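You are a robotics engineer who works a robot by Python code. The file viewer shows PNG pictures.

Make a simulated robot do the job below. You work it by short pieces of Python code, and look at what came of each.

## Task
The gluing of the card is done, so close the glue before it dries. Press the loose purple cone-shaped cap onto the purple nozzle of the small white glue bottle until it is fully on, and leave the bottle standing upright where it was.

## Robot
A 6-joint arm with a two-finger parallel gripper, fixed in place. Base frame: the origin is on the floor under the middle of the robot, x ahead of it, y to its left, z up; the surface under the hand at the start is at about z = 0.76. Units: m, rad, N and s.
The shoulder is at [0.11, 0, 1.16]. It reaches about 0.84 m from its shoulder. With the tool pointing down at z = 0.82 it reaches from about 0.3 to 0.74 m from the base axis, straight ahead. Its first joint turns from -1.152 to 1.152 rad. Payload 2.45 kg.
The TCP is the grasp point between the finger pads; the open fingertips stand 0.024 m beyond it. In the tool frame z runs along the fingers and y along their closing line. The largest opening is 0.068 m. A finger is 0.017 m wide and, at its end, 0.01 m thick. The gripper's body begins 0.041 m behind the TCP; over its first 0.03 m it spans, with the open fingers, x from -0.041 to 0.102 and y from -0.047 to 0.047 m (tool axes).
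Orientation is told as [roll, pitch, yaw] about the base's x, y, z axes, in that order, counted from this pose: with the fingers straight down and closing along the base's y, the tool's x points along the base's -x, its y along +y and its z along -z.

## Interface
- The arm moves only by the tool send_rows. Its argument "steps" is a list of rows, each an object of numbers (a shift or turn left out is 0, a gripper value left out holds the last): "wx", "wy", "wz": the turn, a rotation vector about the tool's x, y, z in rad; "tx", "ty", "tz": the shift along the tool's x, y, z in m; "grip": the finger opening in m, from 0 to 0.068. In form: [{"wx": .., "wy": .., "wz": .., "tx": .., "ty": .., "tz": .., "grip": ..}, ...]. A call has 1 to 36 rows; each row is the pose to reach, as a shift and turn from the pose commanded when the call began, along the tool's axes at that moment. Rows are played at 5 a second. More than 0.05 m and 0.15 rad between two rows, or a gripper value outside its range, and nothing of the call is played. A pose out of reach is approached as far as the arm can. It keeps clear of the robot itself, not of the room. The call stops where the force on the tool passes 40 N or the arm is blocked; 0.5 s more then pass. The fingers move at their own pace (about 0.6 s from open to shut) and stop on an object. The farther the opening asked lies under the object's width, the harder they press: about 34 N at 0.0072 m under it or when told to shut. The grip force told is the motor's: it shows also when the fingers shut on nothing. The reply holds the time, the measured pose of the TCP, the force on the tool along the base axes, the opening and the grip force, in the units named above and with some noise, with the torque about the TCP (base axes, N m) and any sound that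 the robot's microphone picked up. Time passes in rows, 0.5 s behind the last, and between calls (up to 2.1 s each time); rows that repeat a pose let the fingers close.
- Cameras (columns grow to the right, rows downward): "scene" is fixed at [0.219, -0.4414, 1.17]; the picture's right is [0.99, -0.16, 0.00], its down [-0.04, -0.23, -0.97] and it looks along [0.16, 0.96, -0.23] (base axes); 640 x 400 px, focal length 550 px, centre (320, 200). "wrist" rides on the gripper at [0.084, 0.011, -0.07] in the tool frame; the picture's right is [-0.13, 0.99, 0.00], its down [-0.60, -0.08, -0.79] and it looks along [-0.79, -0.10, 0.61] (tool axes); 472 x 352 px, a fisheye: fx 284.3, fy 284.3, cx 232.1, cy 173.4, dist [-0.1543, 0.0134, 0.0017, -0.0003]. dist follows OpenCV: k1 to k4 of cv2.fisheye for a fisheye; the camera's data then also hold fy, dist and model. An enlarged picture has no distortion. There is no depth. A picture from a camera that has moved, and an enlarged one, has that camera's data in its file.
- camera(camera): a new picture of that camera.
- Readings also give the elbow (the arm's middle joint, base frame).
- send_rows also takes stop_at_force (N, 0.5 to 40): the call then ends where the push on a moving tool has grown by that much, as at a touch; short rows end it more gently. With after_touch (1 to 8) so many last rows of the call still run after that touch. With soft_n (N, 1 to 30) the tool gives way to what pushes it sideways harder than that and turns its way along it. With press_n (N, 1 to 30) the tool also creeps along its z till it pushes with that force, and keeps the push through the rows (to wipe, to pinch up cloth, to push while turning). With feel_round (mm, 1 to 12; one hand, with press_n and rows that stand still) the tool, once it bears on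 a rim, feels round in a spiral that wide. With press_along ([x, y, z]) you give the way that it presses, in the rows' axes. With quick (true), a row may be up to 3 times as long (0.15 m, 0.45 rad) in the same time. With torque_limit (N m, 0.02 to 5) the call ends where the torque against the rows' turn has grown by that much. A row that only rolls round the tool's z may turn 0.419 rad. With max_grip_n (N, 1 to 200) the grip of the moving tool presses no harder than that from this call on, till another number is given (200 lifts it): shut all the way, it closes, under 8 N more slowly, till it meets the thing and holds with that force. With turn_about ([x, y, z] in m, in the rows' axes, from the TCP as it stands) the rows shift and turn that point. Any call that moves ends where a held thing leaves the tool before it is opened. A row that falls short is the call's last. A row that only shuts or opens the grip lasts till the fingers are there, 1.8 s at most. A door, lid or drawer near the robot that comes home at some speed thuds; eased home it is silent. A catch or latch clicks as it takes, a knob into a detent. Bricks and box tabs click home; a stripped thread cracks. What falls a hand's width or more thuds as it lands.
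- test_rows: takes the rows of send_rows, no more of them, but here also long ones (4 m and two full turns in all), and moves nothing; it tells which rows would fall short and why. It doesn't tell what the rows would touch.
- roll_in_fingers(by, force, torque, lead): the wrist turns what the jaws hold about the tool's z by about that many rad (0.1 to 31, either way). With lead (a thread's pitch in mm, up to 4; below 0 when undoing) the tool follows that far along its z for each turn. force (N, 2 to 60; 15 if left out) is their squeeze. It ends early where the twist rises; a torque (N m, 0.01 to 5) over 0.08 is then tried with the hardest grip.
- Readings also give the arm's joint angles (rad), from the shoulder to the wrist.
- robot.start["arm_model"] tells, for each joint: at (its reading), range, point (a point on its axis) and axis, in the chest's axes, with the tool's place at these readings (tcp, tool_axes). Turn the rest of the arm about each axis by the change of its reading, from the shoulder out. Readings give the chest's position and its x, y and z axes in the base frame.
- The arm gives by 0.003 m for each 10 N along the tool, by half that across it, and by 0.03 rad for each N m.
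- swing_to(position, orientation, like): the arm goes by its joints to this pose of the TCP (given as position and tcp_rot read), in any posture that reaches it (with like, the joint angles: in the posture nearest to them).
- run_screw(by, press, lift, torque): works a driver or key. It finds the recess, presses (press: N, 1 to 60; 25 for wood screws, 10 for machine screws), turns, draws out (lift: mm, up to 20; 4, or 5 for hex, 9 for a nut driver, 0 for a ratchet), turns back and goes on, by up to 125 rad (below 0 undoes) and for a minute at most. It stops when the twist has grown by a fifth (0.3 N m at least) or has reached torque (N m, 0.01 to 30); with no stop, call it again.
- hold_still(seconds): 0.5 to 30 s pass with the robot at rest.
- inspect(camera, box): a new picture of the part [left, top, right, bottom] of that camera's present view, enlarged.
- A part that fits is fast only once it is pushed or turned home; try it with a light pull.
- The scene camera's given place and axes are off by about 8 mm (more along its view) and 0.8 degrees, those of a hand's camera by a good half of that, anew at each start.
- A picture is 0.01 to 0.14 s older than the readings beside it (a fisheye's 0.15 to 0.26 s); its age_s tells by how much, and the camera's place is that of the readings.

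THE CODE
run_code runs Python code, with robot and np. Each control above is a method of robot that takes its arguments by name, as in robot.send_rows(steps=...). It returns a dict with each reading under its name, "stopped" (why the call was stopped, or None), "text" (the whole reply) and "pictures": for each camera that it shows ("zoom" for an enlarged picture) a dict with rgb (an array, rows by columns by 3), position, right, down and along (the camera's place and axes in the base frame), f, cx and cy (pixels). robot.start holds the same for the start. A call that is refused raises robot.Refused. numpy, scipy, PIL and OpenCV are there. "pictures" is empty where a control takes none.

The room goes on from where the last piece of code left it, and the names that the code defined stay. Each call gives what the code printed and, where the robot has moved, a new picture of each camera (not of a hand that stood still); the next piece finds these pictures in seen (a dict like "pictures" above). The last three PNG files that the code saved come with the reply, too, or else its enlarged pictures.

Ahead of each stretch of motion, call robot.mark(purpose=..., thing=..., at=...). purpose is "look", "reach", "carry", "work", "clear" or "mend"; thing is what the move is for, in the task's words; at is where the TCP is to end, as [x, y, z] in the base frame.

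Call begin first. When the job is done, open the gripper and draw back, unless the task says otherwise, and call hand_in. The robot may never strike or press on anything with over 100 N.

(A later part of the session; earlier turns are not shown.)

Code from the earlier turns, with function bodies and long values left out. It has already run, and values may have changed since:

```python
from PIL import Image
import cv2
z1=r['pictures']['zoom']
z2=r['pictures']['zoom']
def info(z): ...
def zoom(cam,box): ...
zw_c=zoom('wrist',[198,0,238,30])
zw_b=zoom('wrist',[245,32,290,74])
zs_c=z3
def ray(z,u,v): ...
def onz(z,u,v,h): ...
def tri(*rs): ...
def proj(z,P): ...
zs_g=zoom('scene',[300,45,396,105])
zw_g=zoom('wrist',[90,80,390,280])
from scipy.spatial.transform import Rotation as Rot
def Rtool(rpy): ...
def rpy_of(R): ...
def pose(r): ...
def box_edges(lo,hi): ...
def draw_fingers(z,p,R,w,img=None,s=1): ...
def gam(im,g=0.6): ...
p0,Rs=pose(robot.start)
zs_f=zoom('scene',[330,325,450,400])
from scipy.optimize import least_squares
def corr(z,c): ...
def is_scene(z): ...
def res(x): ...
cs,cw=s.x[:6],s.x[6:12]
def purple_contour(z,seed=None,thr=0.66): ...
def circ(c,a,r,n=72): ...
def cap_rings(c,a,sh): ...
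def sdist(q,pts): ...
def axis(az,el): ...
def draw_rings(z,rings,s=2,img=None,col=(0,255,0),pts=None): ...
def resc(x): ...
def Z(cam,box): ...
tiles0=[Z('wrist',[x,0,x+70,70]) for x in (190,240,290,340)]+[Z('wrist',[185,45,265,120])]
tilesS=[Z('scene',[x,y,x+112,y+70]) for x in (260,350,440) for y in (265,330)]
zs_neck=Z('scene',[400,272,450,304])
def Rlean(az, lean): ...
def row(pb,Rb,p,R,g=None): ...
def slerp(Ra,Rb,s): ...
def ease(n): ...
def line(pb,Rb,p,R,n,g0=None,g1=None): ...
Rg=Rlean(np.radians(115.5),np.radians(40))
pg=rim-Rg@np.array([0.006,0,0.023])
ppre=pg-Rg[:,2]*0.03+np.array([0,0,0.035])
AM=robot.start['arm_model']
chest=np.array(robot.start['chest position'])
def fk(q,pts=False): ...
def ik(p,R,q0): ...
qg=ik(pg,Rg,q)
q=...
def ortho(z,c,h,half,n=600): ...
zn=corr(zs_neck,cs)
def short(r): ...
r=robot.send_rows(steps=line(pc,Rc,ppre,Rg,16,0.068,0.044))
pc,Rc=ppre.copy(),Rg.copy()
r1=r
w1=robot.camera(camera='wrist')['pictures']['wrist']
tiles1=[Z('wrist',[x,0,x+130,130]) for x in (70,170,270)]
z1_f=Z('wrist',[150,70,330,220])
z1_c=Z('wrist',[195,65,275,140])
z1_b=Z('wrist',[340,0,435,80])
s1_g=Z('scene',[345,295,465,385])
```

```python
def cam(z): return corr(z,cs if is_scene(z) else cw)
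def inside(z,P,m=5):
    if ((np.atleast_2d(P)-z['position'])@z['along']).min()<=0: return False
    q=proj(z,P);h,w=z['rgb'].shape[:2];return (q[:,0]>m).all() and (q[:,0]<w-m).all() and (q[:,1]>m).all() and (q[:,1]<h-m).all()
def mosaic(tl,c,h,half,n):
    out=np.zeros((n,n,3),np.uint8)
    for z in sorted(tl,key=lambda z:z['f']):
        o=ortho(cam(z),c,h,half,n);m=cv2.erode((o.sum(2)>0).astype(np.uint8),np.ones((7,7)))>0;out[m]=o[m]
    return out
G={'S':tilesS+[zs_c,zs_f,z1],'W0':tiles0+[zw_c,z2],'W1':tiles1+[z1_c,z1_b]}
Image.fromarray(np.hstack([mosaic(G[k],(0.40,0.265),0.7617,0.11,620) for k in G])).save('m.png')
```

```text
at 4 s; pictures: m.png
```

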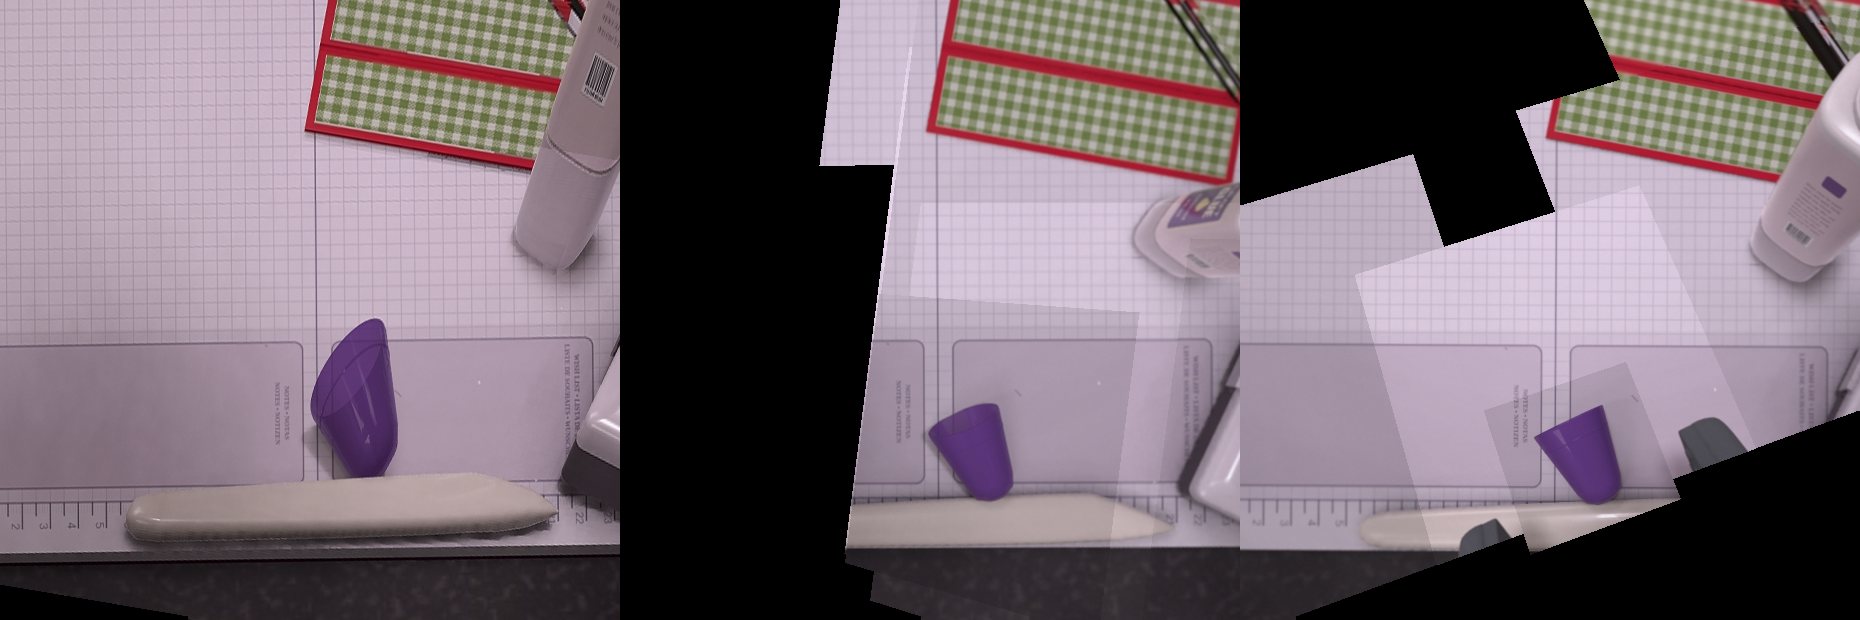

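```python
def m2w(u,v): return (0.40-0.11+u*0.22/619,0.265+0.11-v*0.22/619)
feat=[m2w(*p) for p in [(300,345),(283,400),(283,432),(588,342),(572,362),(572,395),(309,128),(479,382),(330,48),(500,160),(480,75),(72,520),(42,520),(100,520),(430,340),(317,250)]]
def patch(z,c,h,half,res=0.0001):
    n=int(round(2*half/res))+1
    g=ortho(cam(z),c,h,half,n).astype(np.float32)[...,1]
    g=np.log(g+5);return cv2.GaussianBlur(g,(0,0),3)-cv2.GaussianBlur(g,(0,0),15)
def best(tl,c,h,half):
    cor=np.array([[c[0]+a*half,c[1]+b*half,h] for a in(-1,1) for b in(-1,1)])
    ok=[z for z in tl if inside(cam(z),cor,1)]
    return max(ok,key=lambda z:z['f']) if ok else None
def match_all(feat,h,srch=0.004,half=0.006):
    obs={}
    for i,c in enumerate(feat):
        zr=best(G['S'],c,h,half)
        if zr is None: continue
        T=patch(zr,c,h,half);ob=[('S',zr,*proj(cam(zr),[*c,h])[0])];msg=[]
        for k in G:
            if k=='S':continue
            z=best(G[k],c,h,half+srch)
            if z is None: continue
            cc=cv2.matchTemplate(patch(z,c,h,half+srch),T,cv2.TM_CCOEFF_NORMED);_,mx,_,(u,v)=cv2.minMaxLoc(cc)
            d=np.array([u*1e-4-srch,-(v*1e-4-srch)]);msg.append((k,round(mx,2),np.round(d*1000,1)))
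            if mx>0.7: ob.append((k,z,*proj(cam(z),[c[0]+d[0],c[1]+d[1],h])[0]))
        print(i,np.round(c,3),msg)
        if len(ob)>1: obs[i]=ob
    return obs
obs=match_all(feat,0.7617)
Image.fromarray(gam(draw_fingers(cam(z1_f),*pose(r1),0.0452,s=2))).save('a.png')
Image.fromarray(gam(draw_fingers(cam(s1_g),*pose(r1),0.0452,s=2))).save('b.png')
```

```text
0 [0.397 0.252] [('W0', 0.97, array([0.3, 0.5])), ('W1', 0.96, array([-0.5, -1.2]))]
1 [0.391 0.233] [('W0', 0.97, array([0.4, 0.5])), ('W1', 0.97, array([-0.5, -1. ]))]
2 [0.391 0.221] [('W0', 0.92, array([0.4, 0.6])), ('W1', 0.54, array([-0.7, -0.9]))]
3 [0.499 0.253] [('W0', 0.94, array([-0.4, -0.6])), ('W1', 0.94, array([-1.9, -3.4]))]
4 [0.493 0.246] [('W0', 0.93, array([-0.5, -0.8])), ('W1', 0.94, array([-1.9, -3.3]))]
5 [0.493 0.235] [('W0', 0.75, array([-0.6, -0.7]))]
6 [0.4  0.33] [('W0', 0.85, array([ 0.7, -0.1]))]
7 [0.46  0.239] [('W0', 0.94, array([-0.1, -0.2])), ('W1', 0.91, array([-1.5, -2.4]))]
8 [0.407 0.358] [('W0', 0.94, array([ 0.7, -0.4]))]
9 [0.468 0.318] [('W0', 0.65, array([ 0.3, -0.6])), ('W1', 0.63, array([-0.4, -3.7]))]
10 [0.461 0.348] [('W0', 0.96, array([ 0.4, -1.1])), ('W1', 0.93, array([-0.2, -3.8]))]
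11 [0.316 0.19 ] [('W1', 0.89, array([0.1, 0.8]))]
12 [0.305 0.19 ] [('W1', 0.9, array([0.3, 1. ]))]
13 [0.326 0.19 ] [('W1', 0.89, array([0. , 0.6]))]
14 [0.443 0.254] [('W0', 0.98, array([ 0.1, -0. ])), ('W1', 0.97, array([ 4. , -2.3]))]
15 [0.403 0.286] [('W0', 0.98, array([0.5, 0.5])), ('W1', 0.98, array([0.1, 3.5]))]
at 4 s; pictures: a.png, b.png
```

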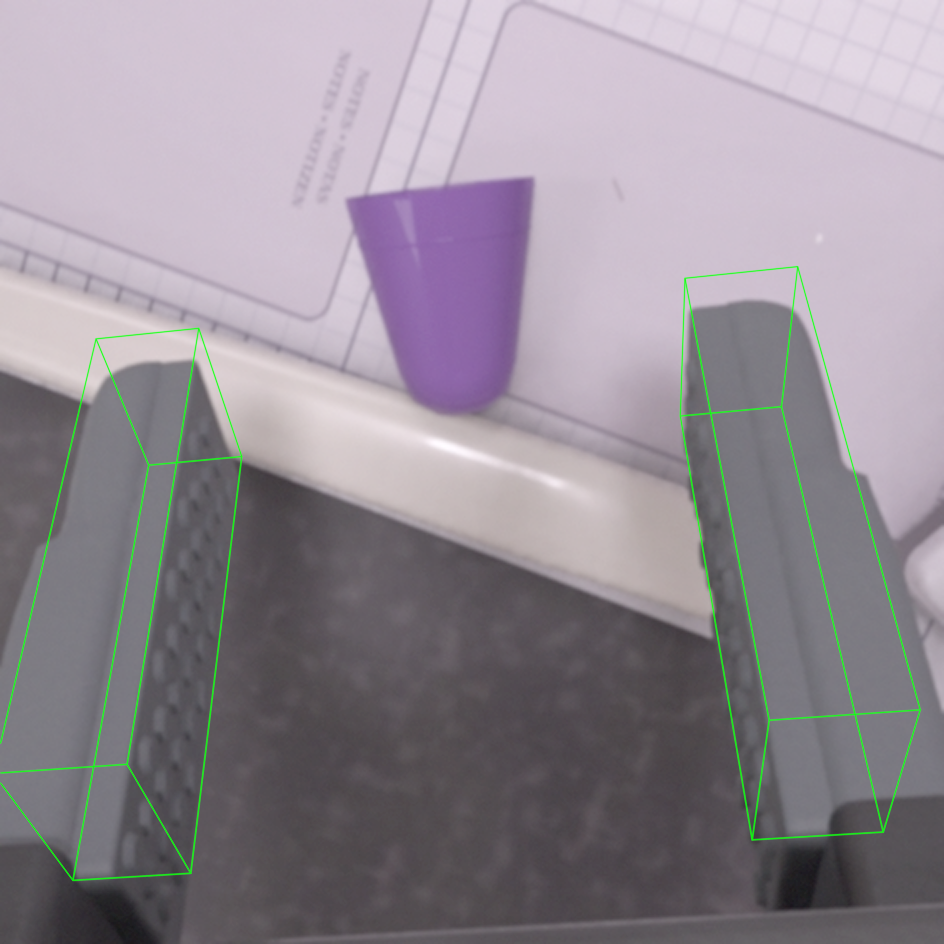

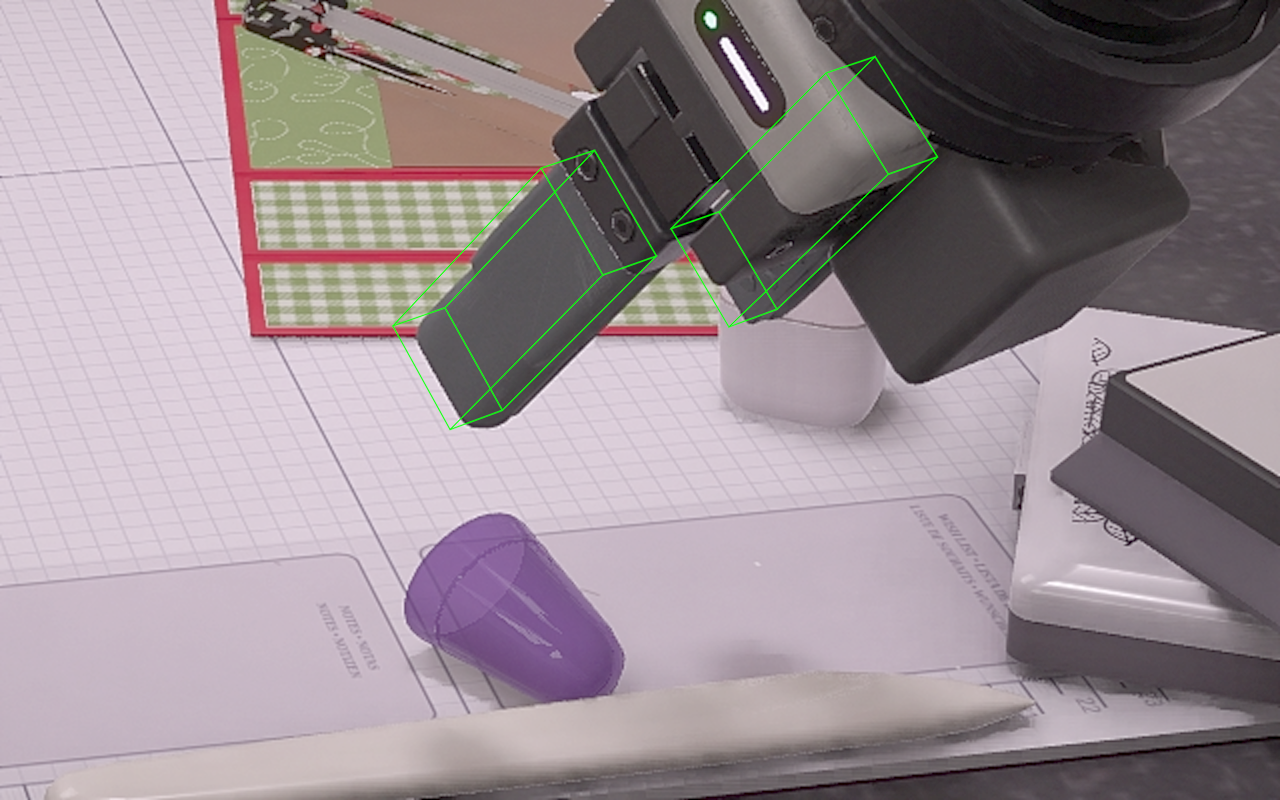

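```python
for k in (14,15,9): obs.pop(k,None)
card_ids={6,8,10}
free={'tip':[('S',zs_neck,324.5,44.5),('W0',zw_b,244.5,377),('W1',z1_b,229.5,311)]}
p1,R1=pose(r1)
toolobs=[ # (view, picture, pose, width, point fn, u, v, sigma rad)
('S',zs_g,(p0,Rs),lambda t:[t[0],-0.034-t[1],t[2]],330,31,0.0007),('S',zs_g,(p0,Rs),lambda t:[-t[0],-0.034-t[1],t[2]],384,31,0.0007),
('S',s1_g,(p1,R1),lambda t:[t[0],-0.0226-t[1],t[2]],292.8,82.8,0.0007),('S',s1_g,(p1,R1),lambda t:[-t[0],-0.0226-t[1],t[2]],311.3,112.8,0.0007),
('S',zs_g,(p0,Rs),lambda t:[0,-0.042,t[9]],346,376,0.001),
('T',z1_f,(p1,R1),lambda t:[t[3],-0.0226,t[4]],98,180,0.003),('T',z1_f,(p1,R1),lambda t:[t[3],0.0226,t[4]],345.5,154,0.003),
('T',zw_g,(p0,Rs),lambda t:[t[5],-t[6],t[8]],79.3,348.8,0.004),('T',zw_g,(p0,Rs),lambda t:[t[5],-t[7],t[8]],139.3,346.3,0.004),
('T',zw_g,(p0,Rs),lambda t:[t[5],t[7],t[8]],295.3,340.3,0.004),('T',zw_g,(p0,Rs),lambda t:[t[5],t[6],t[8]],363.8,337.3,0.004)]
print(R1.T@(w1['position']-p1), R1.T@w1['right'],R1.T@w1['down'],R1.T@w1['along'])
CAMT=np.array([0.084,0.011,-0.07]); w_=robot.start['pictures']['wrist']; CAMR=Rs.T@np.stack([w_['right'],w_['down'],w_['along']],1)
def pose_from_cam(z):
    R=np.stack([z['right'],z['down'],z['along']],1)@CAMR.T; R=Rot.from_matrix(R).as_matrix(); return z['position']-R@CAMT,R
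print(pose_from_cam(w_)[0],p0,pose_from_cam(w1)[0],p1,ppre,fk(np.array(r1['joint angles']))[0])
t0=np.array([0.0047,0.013,-0.029,0.008,0.023,0.015,0.033,0.018,-0.045,0.024]);ts=np.array([.002,.003,.005,.0007,.001,.005,.005,.005,.005,.0007])
def run_ba():
    global cs,cw,hmat,dv,FP,tp
    ids=list(obs);fr=list(free);vk=[k for k in G if k!='S']
    def unpack(x):
        i=12;t=x[i:i+10];i+=10;h=x[i:i+2];i+=2
        d={k:x[i+6*j:i+6*j+6] for j,k in enumerate(vk)};i+=6*len(vk)
        P=x[i:i+2*len(ids)].reshape(-1,2);i+=2*len(ids)
        return x[:6],x[6:12],t,h,d,P,x[i:].reshape(-1,3)
    def res(x):
        a,b,t,h,d,P,F=unpack(x)
        C=lambda k,z:corr(z,a if k=='S' else b+d.get(k,0))
        out=[a[:3]/np.array([.006,.006,.01]),a[3:]/0.01,b[:3]/0.003,b[3:]/0.006,(t-t0)/ts,[(h[0]-0.762)/0.004,(h[1]-0.0008)/0.0005]]
        for k in d: out+=[d[k][:3]/0.0003,d[k][3:]/0.001]
        for i,p in zip(ids,P):
            for k,z,u,v in obs[i]: out.append((proj(C(k,z),[*p,h[0]+h[1]*(i in card_ids)])[0]-[u,v])/z['f']/(0.0003 if k=='S' else 0.0008))
        for n,p in zip(fr,F):
            for k,z,u,v in free[n]: out.append((proj(C(k,z),p)[0]-[u,v])/z['f']/(0.0003 if k=='S' else 0.0015))
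        for k,z,(p,R),fn,u,v,sg in toolobs:
            if k=='T': p,R=pose_from_cam(z)
            out.append((proj(C(k,z),p+R@fn(t))[0]-[u,v])/z['f']/sg)
        return np.concatenate(out)
    x0=np.concatenate([cs,cw,t0,[0.7617,0.0008],np.zeros(6*len(vk))]+[feat[i] for i in ids]+[tri(*[ray(cam(z),u,v) for k,z,u,v in free[n]])[0] for n in fr])
    s=least_squares(res,x0,x_scale=0.01,loss='soft_l1',f_scale=2)
    cs,cw,tp,h,dv,P,F=unpack(s.x);hmat=h[0];FP=dict(zip(fr,F))
    sd=np.sqrt(np.diag(np.linalg.inv(s.jac.T@s.jac)))
    print('cost',s.cost,'n',len(s.fun),'\ncs',cs,'\ncw',cw,sd[6:12],'\nt',tp,'\nh',h,sd[22],'\n',dv,FP,sd[-3:]);print(np.round(s.fun[-30:],1))
run_ba()
```

```text
[ 0.0822  0.0103 -0.0714] [-0.1283  0.9917 -0.0002] [-0.6063 -0.0788 -0.7912] [-0.7847 -0.1015  0.6115]
[0.3551 0.2515 1.1486] [0.3543 0.2525 1.1495] [0.4266 0.1891 0.8439] [0.4263 0.1911 0.844 ] [0.4256 0.1911 0.8452] [0.4273 0.1915 0.8443]
cost 19.707786929780486 n 128 
cs [-0.0134  0.001   0.0084 -0.0074  0.0016  0.0104] 
cw [-0.0019 -0.001  -0.0059 -0.0026 -0.0032 -0.0018] [0.0005 0.0007 0.0008 0.0021 0.0027 0.003 ] 
t [ 0.0048  0.0134 -0.0343  0.0095  0.0232  0.019   0.0294  0.0161 -0.0495
  0.0242] 
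h [0.7626 0.    ] 0.0006813119075768162 
 {'W0': array([ 0.0001, -0.0001, -0.    ,  0.0004, -0.0004,  0.0011]), 'W1': array([-0.0001, -0.0001, -0.0002, -0.0003,  0.0003, -0.0012])} {'tip': array([0.4835, 0.2887, 0.8658])} [0.0006 0.0009 0.0007]
[-0.1 -0.1  0.9  0.  -0.8  0.4 -0.3 -0.4 -0.4  0.1 -0.4  0.  -0.1 -0.4
 -0.4 -0.3  0.4 -0.3  1.2 -0.2 -2.4  0.8  0.2 -0.2  0.1 -0.   0.1 -0.1
  0.2  0.2]
at 4 s; pictures: none, as the robot has not moved
```

```python
def cap_rings(c,a,sh):
    R,r,L,ch=sh
    return [circ(c,a,R),circ(c-a*(L-ch),a,r),circ(c-a*L,a,r-ch*1.2)]
def refine_edge(z,c):
    # sub-pixel edge: strongest change of the green channel along the outward normal
    from scipy.ndimage import map_coordinates,gaussian_filter1d
    g=cv2.GaussianBlur(z['rgb'][...,1].astype(np.float32),(0,0),0.8)
    sm=gaussian_filter1d(c,3,axis=0,mode='wrap');t=np.roll(sm,-1,0)-np.roll(sm,1,0);t/=np.linalg.norm(t,axis=1)[:,None]+1e-9
    n=np.stack([t[:,1],-t[:,0]],1);d=np.arange(-4,4.01,0.25)
    P=sm[:,None]+n[:,None]*d[None,:,None];v=map_coordinates(g,[P[...,1],P[...,0]],order=3)
    return P[np.arange(len(c)),np.abs(np.gradient(v,axis=1)).argmax(1)]
cS=refine_edge(zs_c,purple_contour(zs_c));cS=cS[cS[:,1]<288]
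views=[(cam(zs_c),cS),(corr(zw_c,cw+dv['W0']),refine_edge(zw_c,purple_contour(zw_c))),(corr(z1_c,cw+dv['W1']),refine_edge(z1_c,purple_contour(z1_c)))]
def resc(x):
    rings=np.concatenate(cap_rings(x[:3],axis(x[3],x[4]),x[5:9]))
    return np.concatenate([sdist(proj(z,rings),c[::3])/z['f']*np.linalg.norm(z['position']-x[:3])*1e4 for z,c in views])
f=least_squares(resc,[0.409,0.226,0.774,2.0,0.2,0.012,0.007,0.028,0.002],x_scale=[.01]*3+[1,1]+[.01]*4,loss='soft_l1')
print(f.x,np.degrees(f.x[3:5]),np.std(f.fun)); capx=f.x
print('lowest',[r_[:,2].min() for r_ in cap_rings(f.x[:3],axis(*f.x[3:5]),f.x[5:9])])
for i,(z,c) in enumerate(views): Image.fromarray(draw_rings(z,cap_rings(f.x[:3],axis(*f.x[3:5]),f.x[5:9]),pts=c[::6],s=1.5)).save(f'c{i}.png')
```

```text
[0.4065 0.2252 0.7732 2.0179 0.1803 0.0127 0.0076 0.0296 0.0028] [115.6164  10.3295] 3.9750440611115665
lowest [np.float64(0.7607292477553189), np.float64(0.760910660835365), np.float64(0.7636942689783819)]
at 4 s; pictures: c0.png, c1.png, c2.png
```

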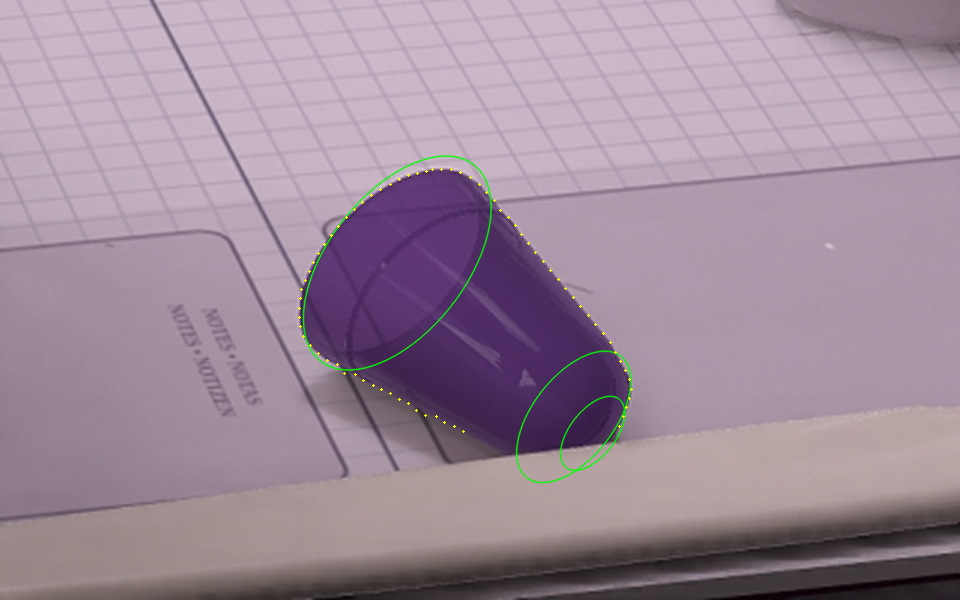

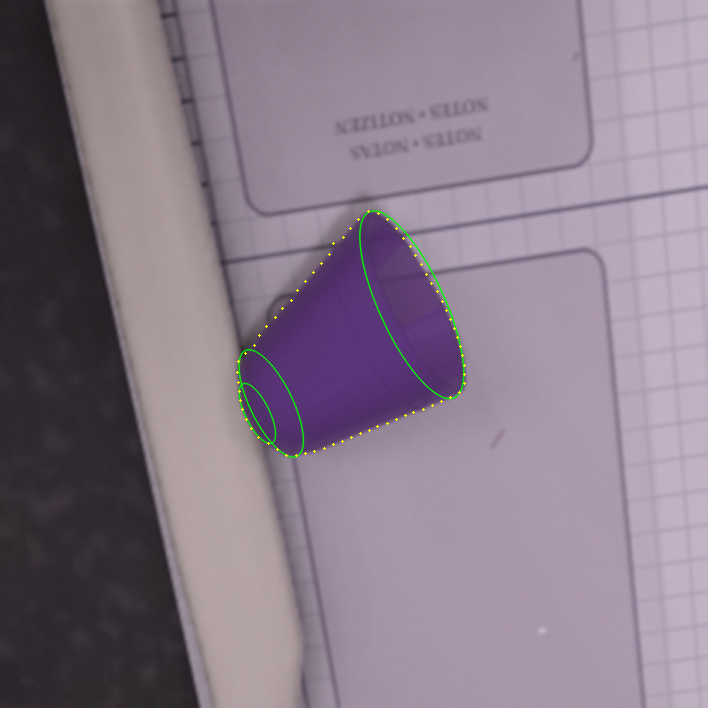

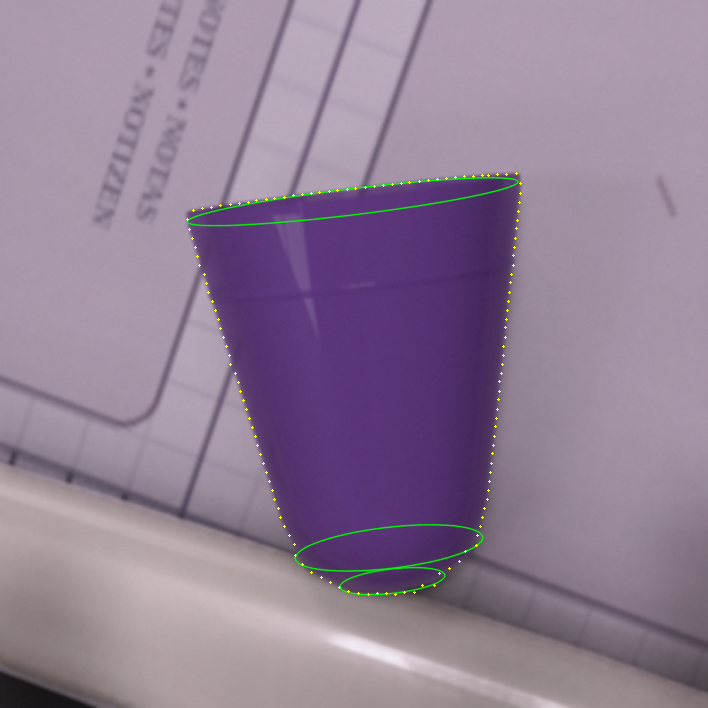

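```python
def capR(az,el,ro):
    a=axis(az,el);e1=np.cross(a,[0,0,1.]);e1/=np.linalg.norm(e1);e2=np.cross(a,e1)
    return np.stack([e1,e2,a],1)@Rot.from_rotvec([0,0,ro]).as_matrix()
def ell(c,Rm,s,a,b,n=72):
    t=np.linspace(0,2*np.pi,n,endpoint=False);return c+np.stack([a*np.cos(t),b*np.sin(t),np.full(n,s)],1)@Rm.T
def cap_rings(c,Rm,sh):
    A,B,a,b,L,ch,k=sh
    return [ell(c,Rm,0,A,B),ell(c,Rm,-(L-ch),a,b),ell(c,Rm,-L,a*k,b*k)]
def resc(x):
    rings=np.concatenate(cap_rings(x[:3],capR(*x[3:6]),x[6:]))
    return np.concatenate([sdist(proj(z,rings),c[::3])/z['f']*np.linalg.norm(z['position']-x[:3])*1e4 for z,c in views])
f=least_squares(resc,[0.4065,0.2252,0.7732,2.0,0.15,0,0.0127,0.0105,0.0075,0.0065,0.029,0.002,0.7],x_scale=[.01]*3+[1,1,1]+[.01]*6+[1],loss='soft_l1')
print(f.x,np.degrees(f.x[3:6]),np.std(f.fun)); capx=f.x
rg=cap_rings(f.x[:3],capR(*f.x[3:6]),f.x[6:])
print('lowest',[r_[:,2].min() for r_ in rg])
for i,(z,c) in enumerate(views): Image.fromarray(draw_rings(z,rg,pts=c[::6],s=1.5)).save(f'c{i}.png')
```

```text
[ 0.4064  0.2257  0.7729  2.0166  0.1412 -0.0072  0.013   0.0107  0.0076
  0.0068  0.0302  0.0028  0.5078] [115.5417   8.0878  -0.415 ] 1.5315130235052516
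lowest [np.float64(0.7622087349136627), np.float64(0.7622553557651276), np.float64(0.7651789128328996)]
at 4 s; pictures: c0.png, c1.png, c2.png
```

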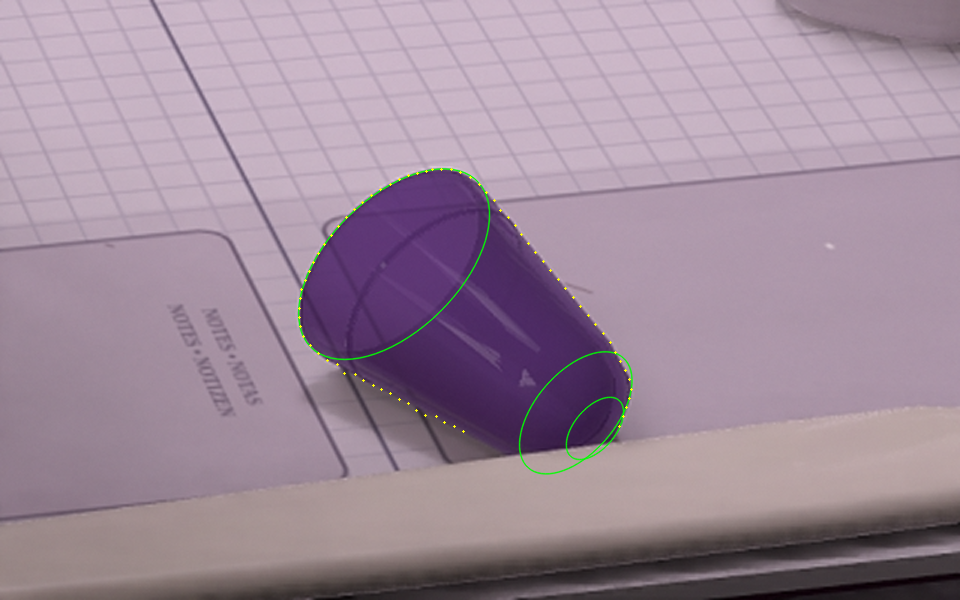

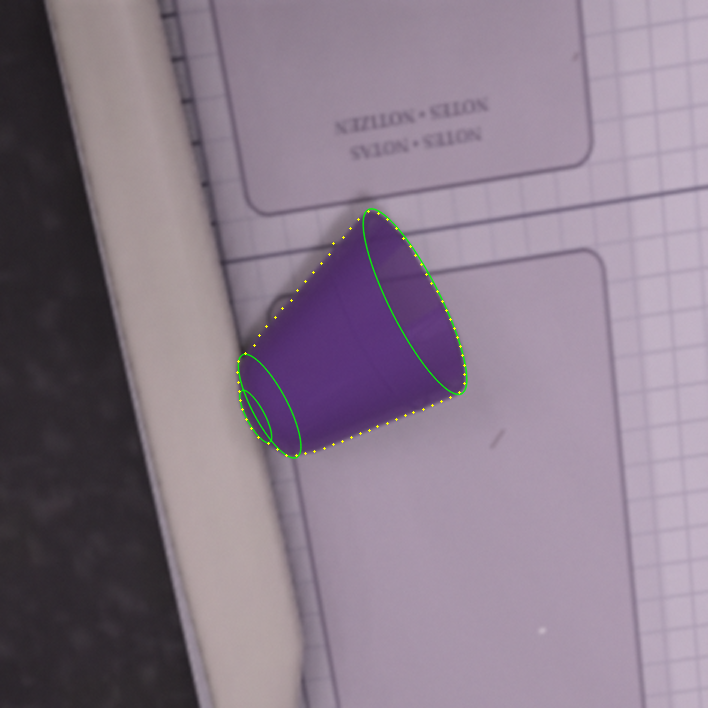

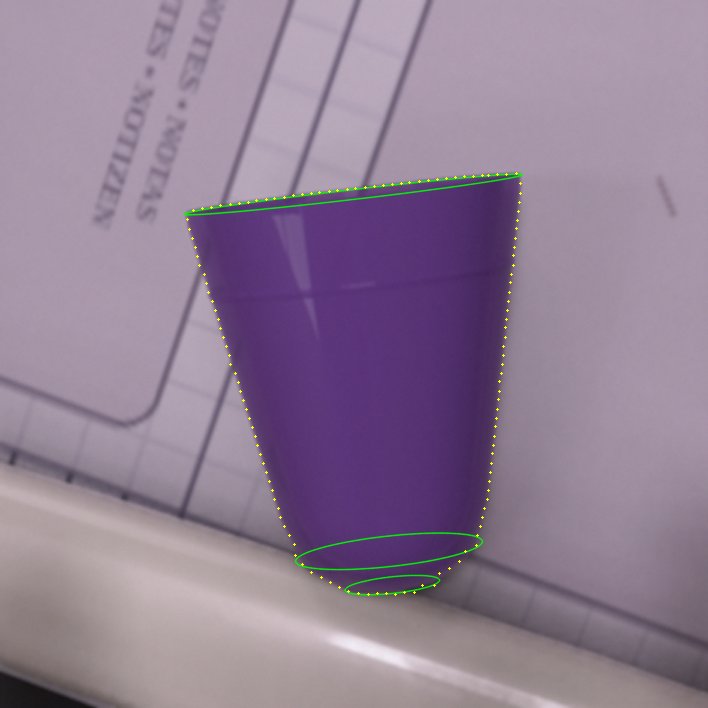

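```python
rim=capx[:3].copy(); capsh=capx[6:].copy(); Rcap=capR(*capx[3:6])
Rg=Rlean(capx[3],np.radians(35))
pa,Ra=pose_from_cam(w1); off=pc-pa; print('off',off,Rot.from_matrix(Rc.T@Ra).as_rotvec())
pg=rim-Rg@np.array([0.0075,0,0.0225]); print(pg)
tgt=pg+off+[0,0,0.002]
robot.mark(purpose='reach',thing='purple cap',at=[float(v) for v in pg])
r=robot.send_rows(steps=line(pc,Rc,tgt,Rg,8,0.044,0.040)); pc,Rc=tgt.copy(),Rg.copy(); short(r); r2=r
w2=robot.camera(camera='wrist')['pictures']['wrist']; print(pose_from_cam(w2)[0],rpy_of(pose_from_cam(w2)[1]),rpy_of(Rg))
tiles2=[Z('wrist',[x,y,x+130,y+130]) for x in (60,170,280) for y in (0,60)]
z2_f=Z('wrist',[160,70,320,220])
s2_g=Z('scene',[355,330,445,386])
```

```text
off [-0.0009  0.002   0.0014] [-0.0028  0.0001  0.0027]
[0.4146 0.2085 0.787 ]
{'stopped': None, 't': 5.7, 'position': [0.414, 0.2112, 0.788], 'tcp_rot': [-0.003, 0.613, -1.126], 'contact_force': [0.7, 0.6, -0.2], 'torque': [-0.01, 0.05, 0.01], 'gripper_width': 0.0388, 'grip_force': 0.1, 'joint angles': [-0.33, 1.126, 0.0, 1.895, 1.286, 0.637, 0.206], "joints allow a turn about the tool's z of": [2.793, -3.142]}
[0.4129 0.2107 0.7895] [-0.0016  0.6133 -1.1263] [-0.      0.6109 -1.125 ]
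at 6 s; pictures: scene, wrist, 052_zoom.png, 053_zoom.png, 054_zoom.png
```

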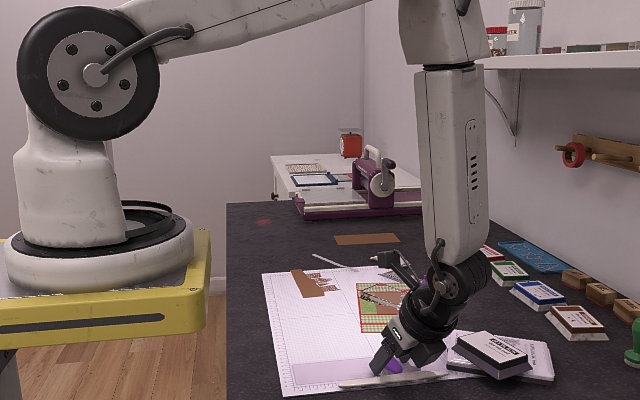

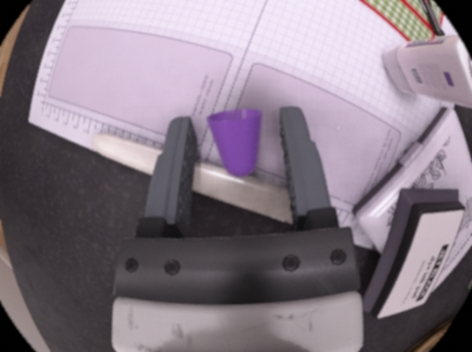

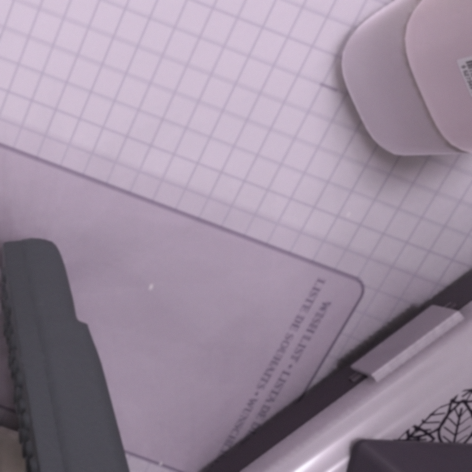

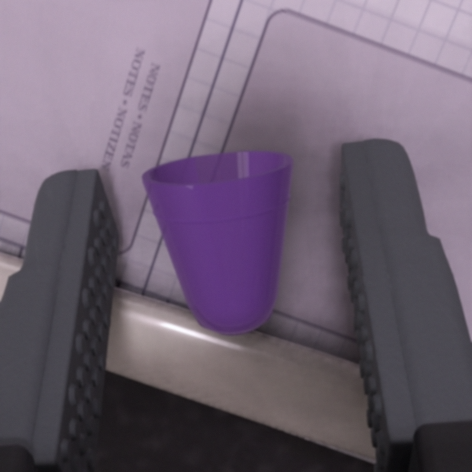

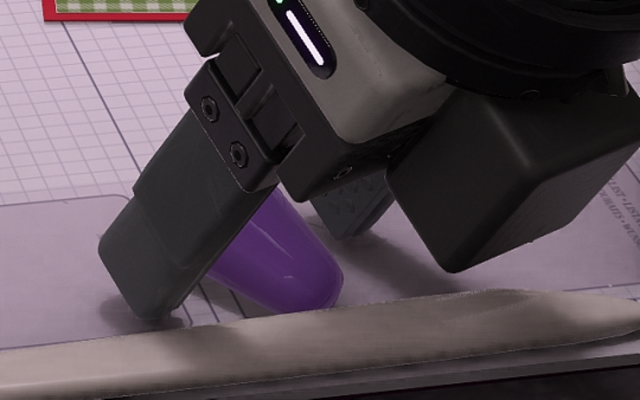

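```python
G['W2']=tiles2+[z2_f]
HP={'W0':dict(meas=[(p0,Rs),pose_from_cam(w_)],cmd=(p0,Rs)),'W1':dict(meas=[pose(r1),pose_from_cam(w1)],cmd=(ppre,Rlean(np.radians(115.5),np.radians(40)))),
    'W2':dict(meas=[pose(r2),pose_from_cam(w2)],cmd=(pc.copy(),Rc.copy()))}
for k in HP: HP[k]['est']=HP[k]['meas'][1]
CAMR=Rot.from_matrix(CAMR).as_matrix()
def wcam(z,ps,b=None):
    p,R=ps;y=dict(z);y['position']=p+R@CAMT;y['right'],y['down'],y['along']=(R@CAMR).T
    return corr(y,cw if b is None else b)
def view_of(z): return min(HP,key=lambda k:np.linalg.norm(HP[k]['meas'][1][0]-pose_from_cam(z)[0]))
def cam(z): return corr(z,cs) if is_scene(z) else wcam(z,HP[view_of(z)]['est'])
obs=match_all(feat[:14],hmat)
toolobs=[
('S','W0',zs_g,lambda t:[t[0],-0.034-t[1],t[2]],330,31,0.0004),('S','W0',zs_g,lambda t:[-t[0],-0.034-t[1],t[2]],384,31,0.0004),
('S','W1',s1_g,lambda t:[t[0],-0.0226-t[1],t[2]],292.8,82.8,0.0004),('S','W1',s1_g,lambda t:[-t[0],-0.0226-t[1],t[2]],311.3,112.8,0.0004),
('S','W2',s2_g,lambda t:[t[0],-0.0194-t[1],t[2]],209,108.5,0.0004),('S','W2',s2_g,lambda t:[-t[0],-0.0194-t[1],t[2]],238,155,0.0004),
('S','W0',zs_g,lambda t:[0,-0.042,t[9]],346,376,0.0007),
('T','W1',z1_f,lambda t:[t[3],-0.0226,t[4]],98,180,0.002),('T','W1',z1_f,lambda t:[t[3],0.0226,t[4]],345.5,154,0.002),
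('T','W2',z2_f,lambda t:[t[3],-0.0194,t[4]],98,170,0.002),('T','W2',z2_f,lambda t:[t[3],0.0194,t[4]],342,143.5,0.002),
('T','W0',zw_g,lambda t:[t[5],-t[6],t[8]],79.3,348.8,0.004),('T','W0',zw_g,lambda t:[t[5],-t[7],t[8]],139.3,346.3,0.004),
('T','W0',zw_g,lambda t:[t[5],t[7],t[8]],295.3,340.3,0.004),('T','W0',zw_g,lambda t:[t[5],t[6],t[8]],363.8,337.3,0.004)]
free['rimL']=[('W1',z1_c,123.5,142),('W2',z2_f,141.5,175)];free['rimR']=[('W1',z1_c,347,116),('W2',z2_f,294,158.5)]
t0=np.array([0.0047,0.013,-0.034,0.008,0.023,0.018,0.029,0.016,-0.049,0.024])
def run_ba():
    global cs,cw,hmat,FP,tp,coff
    ids=list(obs);fr=list(free);vk=list(HP)
    def unpack(x):
        i=12;t=x[i:i+10];i+=10;h=x[i:i+2];i+=2;co=x[i:i+6];i+=6
        d={k:(HP[k]['meas'][0][0]+x[i+6*j:i+6*j+3],HP[k]['meas'][0][1]@Rot.from_rotvec(x[i+6*j+3:i+6*j+6]).as_matrix()) for j,k in enumerate(vk)};i+=6*len(vk)
        P=x[i:i+2*len(ids)].reshape(-1,2);i+=2*len(ids)
        return x[:6],x[6:12],t,h,co,d,P,x[i:].reshape(-1,3)
    def res(x):
        a,b,t,h,co,d,P,F=unpack(x);cache={}
        def C(k,z):
            if id(z) not in cache: cache[id(z)]=corr(z,a) if k=='S' else wcam(z,d[k],b)
            return cache[id(z)]
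        out=[a[:3]/np.array([.008,.008,.012]),a[3:]/0.012,b[:3]/0.004,b[3:]/0.007,(t-t0)/ts,[(h[0]-0.762)/0.004,(h[1]-0.0005)/0.0005],co[:3]/0.0015,co[3:]/0.003]
        for k in d:
            for p,R in HP[k]['meas']: out+=[(d[k][0]-p)/0.0009,Rot.from_matrix(R.T@d[k][1]).as_rotvec()/0.0025]
            if HP[k].get('cmd') is not None:
                p,R=HP[k]['cmd']; out+=[(d[k][0]-p-co[:3])/0.0007,(Rot.from_matrix(d[k][1]@R.T).as_rotvec()-co[3:])/0.003]
        for i,p in zip(ids,P):
            for k,z,u,v in obs[i]: out.append((proj(C(k,z),[*p,h[0]+h[1]*(i in card_ids)])[0]-[u,v])/z['f']/(0.0002 if k=='S' else 0.0008))
        for n,p in zip(fr,F):
            for k,z,u,v in free[n]: out.append((proj(C(k,z),p)[0]-[u,v])/z['f']/(0.0002 if k=='S' else 0.0015))
        for ty,k,z,fn,u,v,sg in toolobs:
            p,R=d[k]; out.append((proj(C('S' if ty=='S' else k,z),p+R@fn(t))[0]-[u,v])/z['f']/sg)
        return np.concatenate(out)
    x0=np.concatenate([cs,cw,t0,[0.762,0.0005],np.zeros(6+6*len(vk))]+[feat[i] for i in ids]+[tri(*[ray(cam(z),u,v) for k,z,u,v in free[n]])[0] for n in fr])
    s=least_squares(res,x0,x_scale=0.01,loss='soft_l1',f_scale=2)
    cs,cw,tp,h,coff,d,P,F=unpack(s.x);hmat=h[0];FP=dict(zip(fr,F))
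    for k in d: HP[k]['est']=d[k];print(k,d[k][0],rpy_of(d[k][1]),[np.round((p-d[k][0])*1000,1) for p,R in HP[k]['meas']+([HP[k]['cmd']] if HP[k].get('cmd') else [])])
    sd=np.sqrt(np.diag(np.linalg.inv(s.jac.T@s.jac)))
    print('cost',s.cost,'n',len(s.fun),'max',np.abs(s.fun).max(),'\ncs',cs,'\ncw',cw,sd[6:12],'\nt',tp,'\nh',h,sd[22],'coff',coff,'\n',FP);print(np.round(s.fun[-44:],1))
run_ba()
def fit_cap(views,x0,shape=None):
    def resc(x):
        rings=np.concatenate(cap_rings(x[:3],capR(*x[3:6]),x[6:]))
        return np.concatenate([sdist(proj(z,rings),c[::3])/z['f']*np.linalg.norm(z['position']-x[:3])*1e4 for z,c in views])
    return least_squares(resc,x0,x_scale=[.01]*3+[1,1,1]+[.01]*6+[1],loss='soft_l1')
views=[(cam(zs_c),cS)]+[(cam(z),refine_edge(z,purple_contour(z))) for z in (zw_c,z1_c,z2_f)]
f=fit_cap(views,capx);capx=f.x;print(f.x,np.degrees(f.x[3:6]),np.std(f.fun))
p,R=HP['W2']['est'];print('rim in tool',R.T@(capx[:3]-p),R.T@capR(*capx[3:6]),'corner gap',(p+R@[-0.0085,0,0.024])[2]-hmat)
Image.fromarray(gam(draw_rings(cam(z2_f),cap_rings(capx[:3],capR(*capx[3:6]),capx[6:]),img=draw_fingers(cam(z2_f),p,R,0.0388,s=2)))).save('a.png')
Image.fromarray(gam(draw_fingers(cam(s2_g),p,R,0.0388,s=2))).save('b.png')
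```

```text
0 [0.397 0.252] [('W0', 0.99, array([ 0.3, -0.3])), ('W1', 0.98, array([0.3, 0.3])), ('W2', 0.99, array([-2.2,  2.2]))]
1 [0.391 0.233] [('W0', 0.96, array([ 0.4, -0.5])), ('W1', 0.95, array([0.2, 0.1])), ('W2', 0.96, array([-2.1,  2. ]))]
2 [0.391 0.221] [('W0', 0.94, array([ 0.4, -0.6])), ('W1', 0.54, array([0.1, 0.2])), ('W2', 0.64, array([-2.1,  2. ]))]
3 [0.499 0.253] [('W0', 0.8, array([0.3, 0.1])), ('W1', 0.88, array([ 0. , -0.3])), ('W2', 0.83, array([-2.5,  2.5]))]
4 [0.493 0.246] [('W0', 0.92, array([ 0.2, -0.2])), ('W1', 0.94, array([-0.1, -0.4])), ('W2', 0.96, array([-2.4,  2.4]))]
5 [0.493 0.235] [('W0', 0.74, array([0.2, 4. ])), ('W2', 0.72, array([-2.5,  4. ]))]
6 [0.4  0.33] [('W0', 0.86, array([ 0.1, -0. ]))]
7 [0.46  0.239] [('W0', 0.89, array([ 0.3, -0.3])), ('W1', 0.91, array([ 0. , -0.1])), ('W2', 0.89, array([-2.3,  2.3]))]
8 [0.407 0.358] [('W0', 0.93, array([-0.1, -0.1]))]
9 [0.468 0.318] [('W0', 0.64, array([0.4, 0.1])), ('W1', 0.66, array([ 0.3, -0.4])), ('W2', 0.77, array([-2.6,  1.9]))]
10 [0.461 0.348] [('W0', 0.95, array([-0.1, -0. ])), ('W1', 0.93, array([ 0.4, -0.1]))]
11 [0.316 0.19 ] [('W1', 0.94, array([0.2, 0.2])), ('W2', 0.97, array([-1.9,  1.3]))]
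12 [0.305 0.19 ] [('W1', 0.93, array([0.2, 0.2])), ('W2', 0.97, array([-1.8,  1.3]))]
13 [0.326 0.19 ] [('W1', 0.93, array([0.2, 0.2])), ('W2', 0.97, array([-1.9,  1.4]))]
W0 [0.3542 0.2522 1.1485] [ 0.0002  0.0006 -0.0015] [array([0.1, 0.3, 1. ]), array([ 0.9, -0.7,  0.1]), array([0.1, 0.3, 1. ])]
W1 [0.4261 0.1908 0.844 ] [-0.0002  0.697  -1.1239] [array([ 0.2,  0.3, -0. ]), array([ 0.4, -1.6, -0.2]), array([-0.5,  0.3,  1.2])]
W2 [0.4144 0.2103 0.7895] [ 0.0002  0.6126 -1.1274] [array([-0.4,  0.9, -1.5]), array([-1.5,  0.4,  0. ]), array([-0.7,  0.2,  0.9])]
cost 54.94307986644478 n 214 max 6.93912206984615 
cs [-0.0118  0.0034  0.0103 -0.0052 -0.0011  0.0105] 
cw [-0.0023 -0.0002 -0.0051 -0.0007 -0.0017 -0.0006] [0.0003 0.0007 0.0006 0.0019 0.0022 0.0028] 
t [ 0.0048  0.0141 -0.0339  0.0102  0.0213  0.0216  0.0279  0.0153 -0.0507
  0.0245] 
h [0.7622 0.    ] 0.0007378546292696228 coff [ 0.0003 -0.0003 -0.0009  0.0002  0.0002 -0.0005] 
 {'tip': array([0.4829, 0.2899, 0.8651]), 'rimL': array([0.3941, 0.2209, 0.7717]), 'rimR': array([0.4175, 0.2323, 0.7715])}
[ 1.  -0.4 -0.1 -0.5 -0.4 -0.3 -0.3 -0.   0.2  0.   0.  -0.  -0.   0.
 -0.1  0.2  0.1 -0.  -0.7 -0.  -1.1  0.4  0.8 -0.4  0.6 -0.9  0.7 -0.4
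  0.6 -0.3 -1.1  0.7  1.1 -0.9 -1.6  0.7  0.1  0.   0.1  0.1  0.1 -0.2
  0.1  0. ]
[ 0.4059  0.2265  0.7724  2.0197  0.1453 -0.0151  0.013   0.0108  0.0076
  0.0066  0.0302  0.003   0.4919] [115.7186   8.3275  -0.8678] 1.8265128788966383
rim in tool [ 0.0052 -0.0007  0.0245] [[ 0.0113 -0.4503  0.8928]
 [ 0.9999  0.0142 -0.0055]
 [-0.0101  0.8928  0.4504]] corner gap 0.0028084654861568747
at 6 s; pictures: a.png, b.png
```

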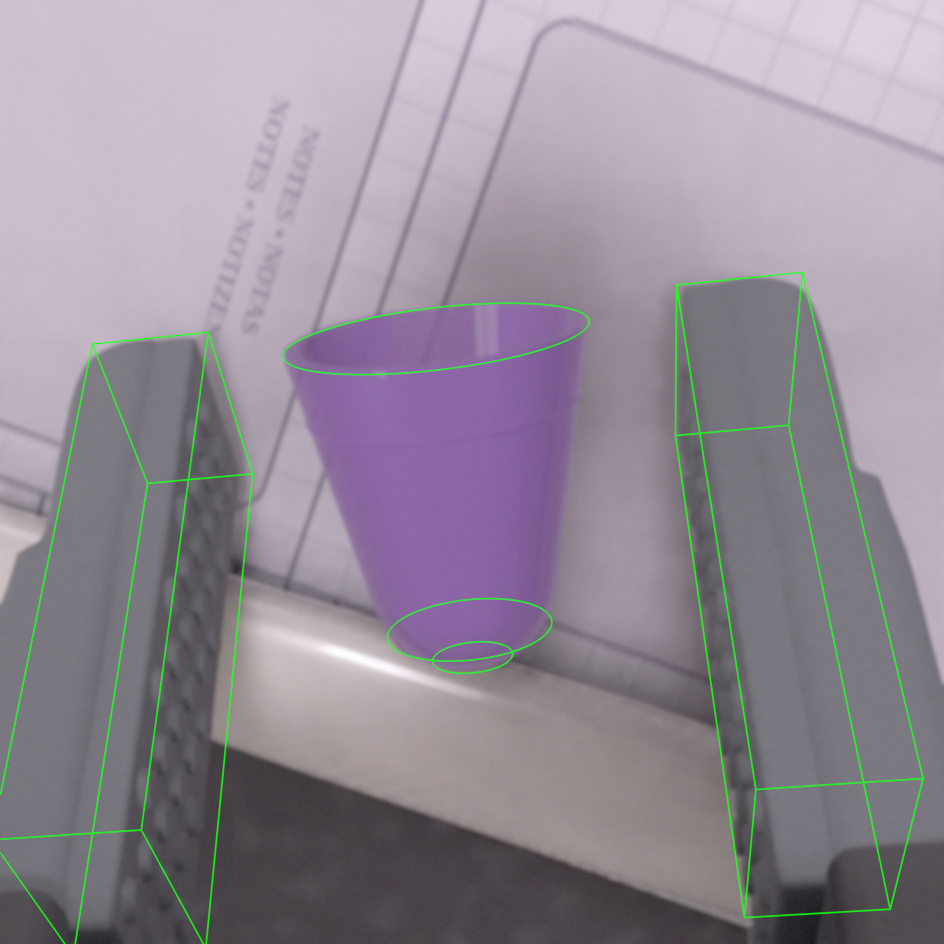

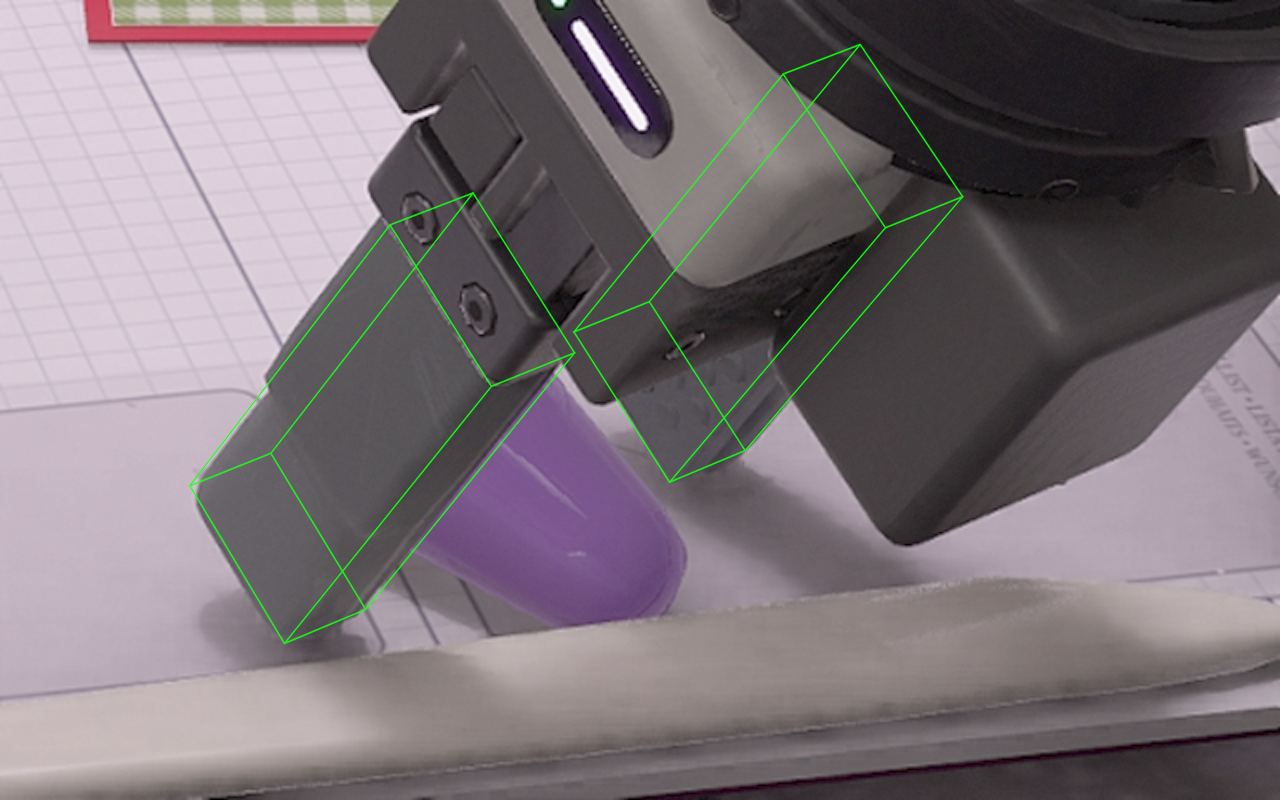

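```python
tgt=pc+Rc@np.array([-0.0004,-0.0005,0.0024])
robot.mark(purpose='reach',thing='purple cap',at=[float(v) for v in tgt])
rows=[row(pc,Rc,tgt,Rc),row(pc,Rc,tgt,Rc,0.0)]
r=robot.send_rows(steps=rows,max_grip_n=25); pc=tgt.copy(); short(r); r3=r
z3_f=Z('wrist',[160,70,320,220])
s3_g=Z('scene',[355,330,445,386])
```

```text
{'stopped': None, 't': 7.1, 'position': [0.4126, 0.2121, 0.7865], 'tcp_rot': [0.0, 0.616, -1.129], 'contact_force': [-0.8, -0.8, 3.7], 'torque': [0.02, 0.02, -0.01], 'gripper_width': 0.0238, 'grip_force': 19.9, 'joint angles': [-0.33, 1.129, 0.0, 1.895, 1.299, 0.637, 0.195], "joints allow a turn about the tool's z of": [2.793, -3.142]}
at 7 s; pictures: scene, wrist, 057_zoom.png, 058_zoom.png
```

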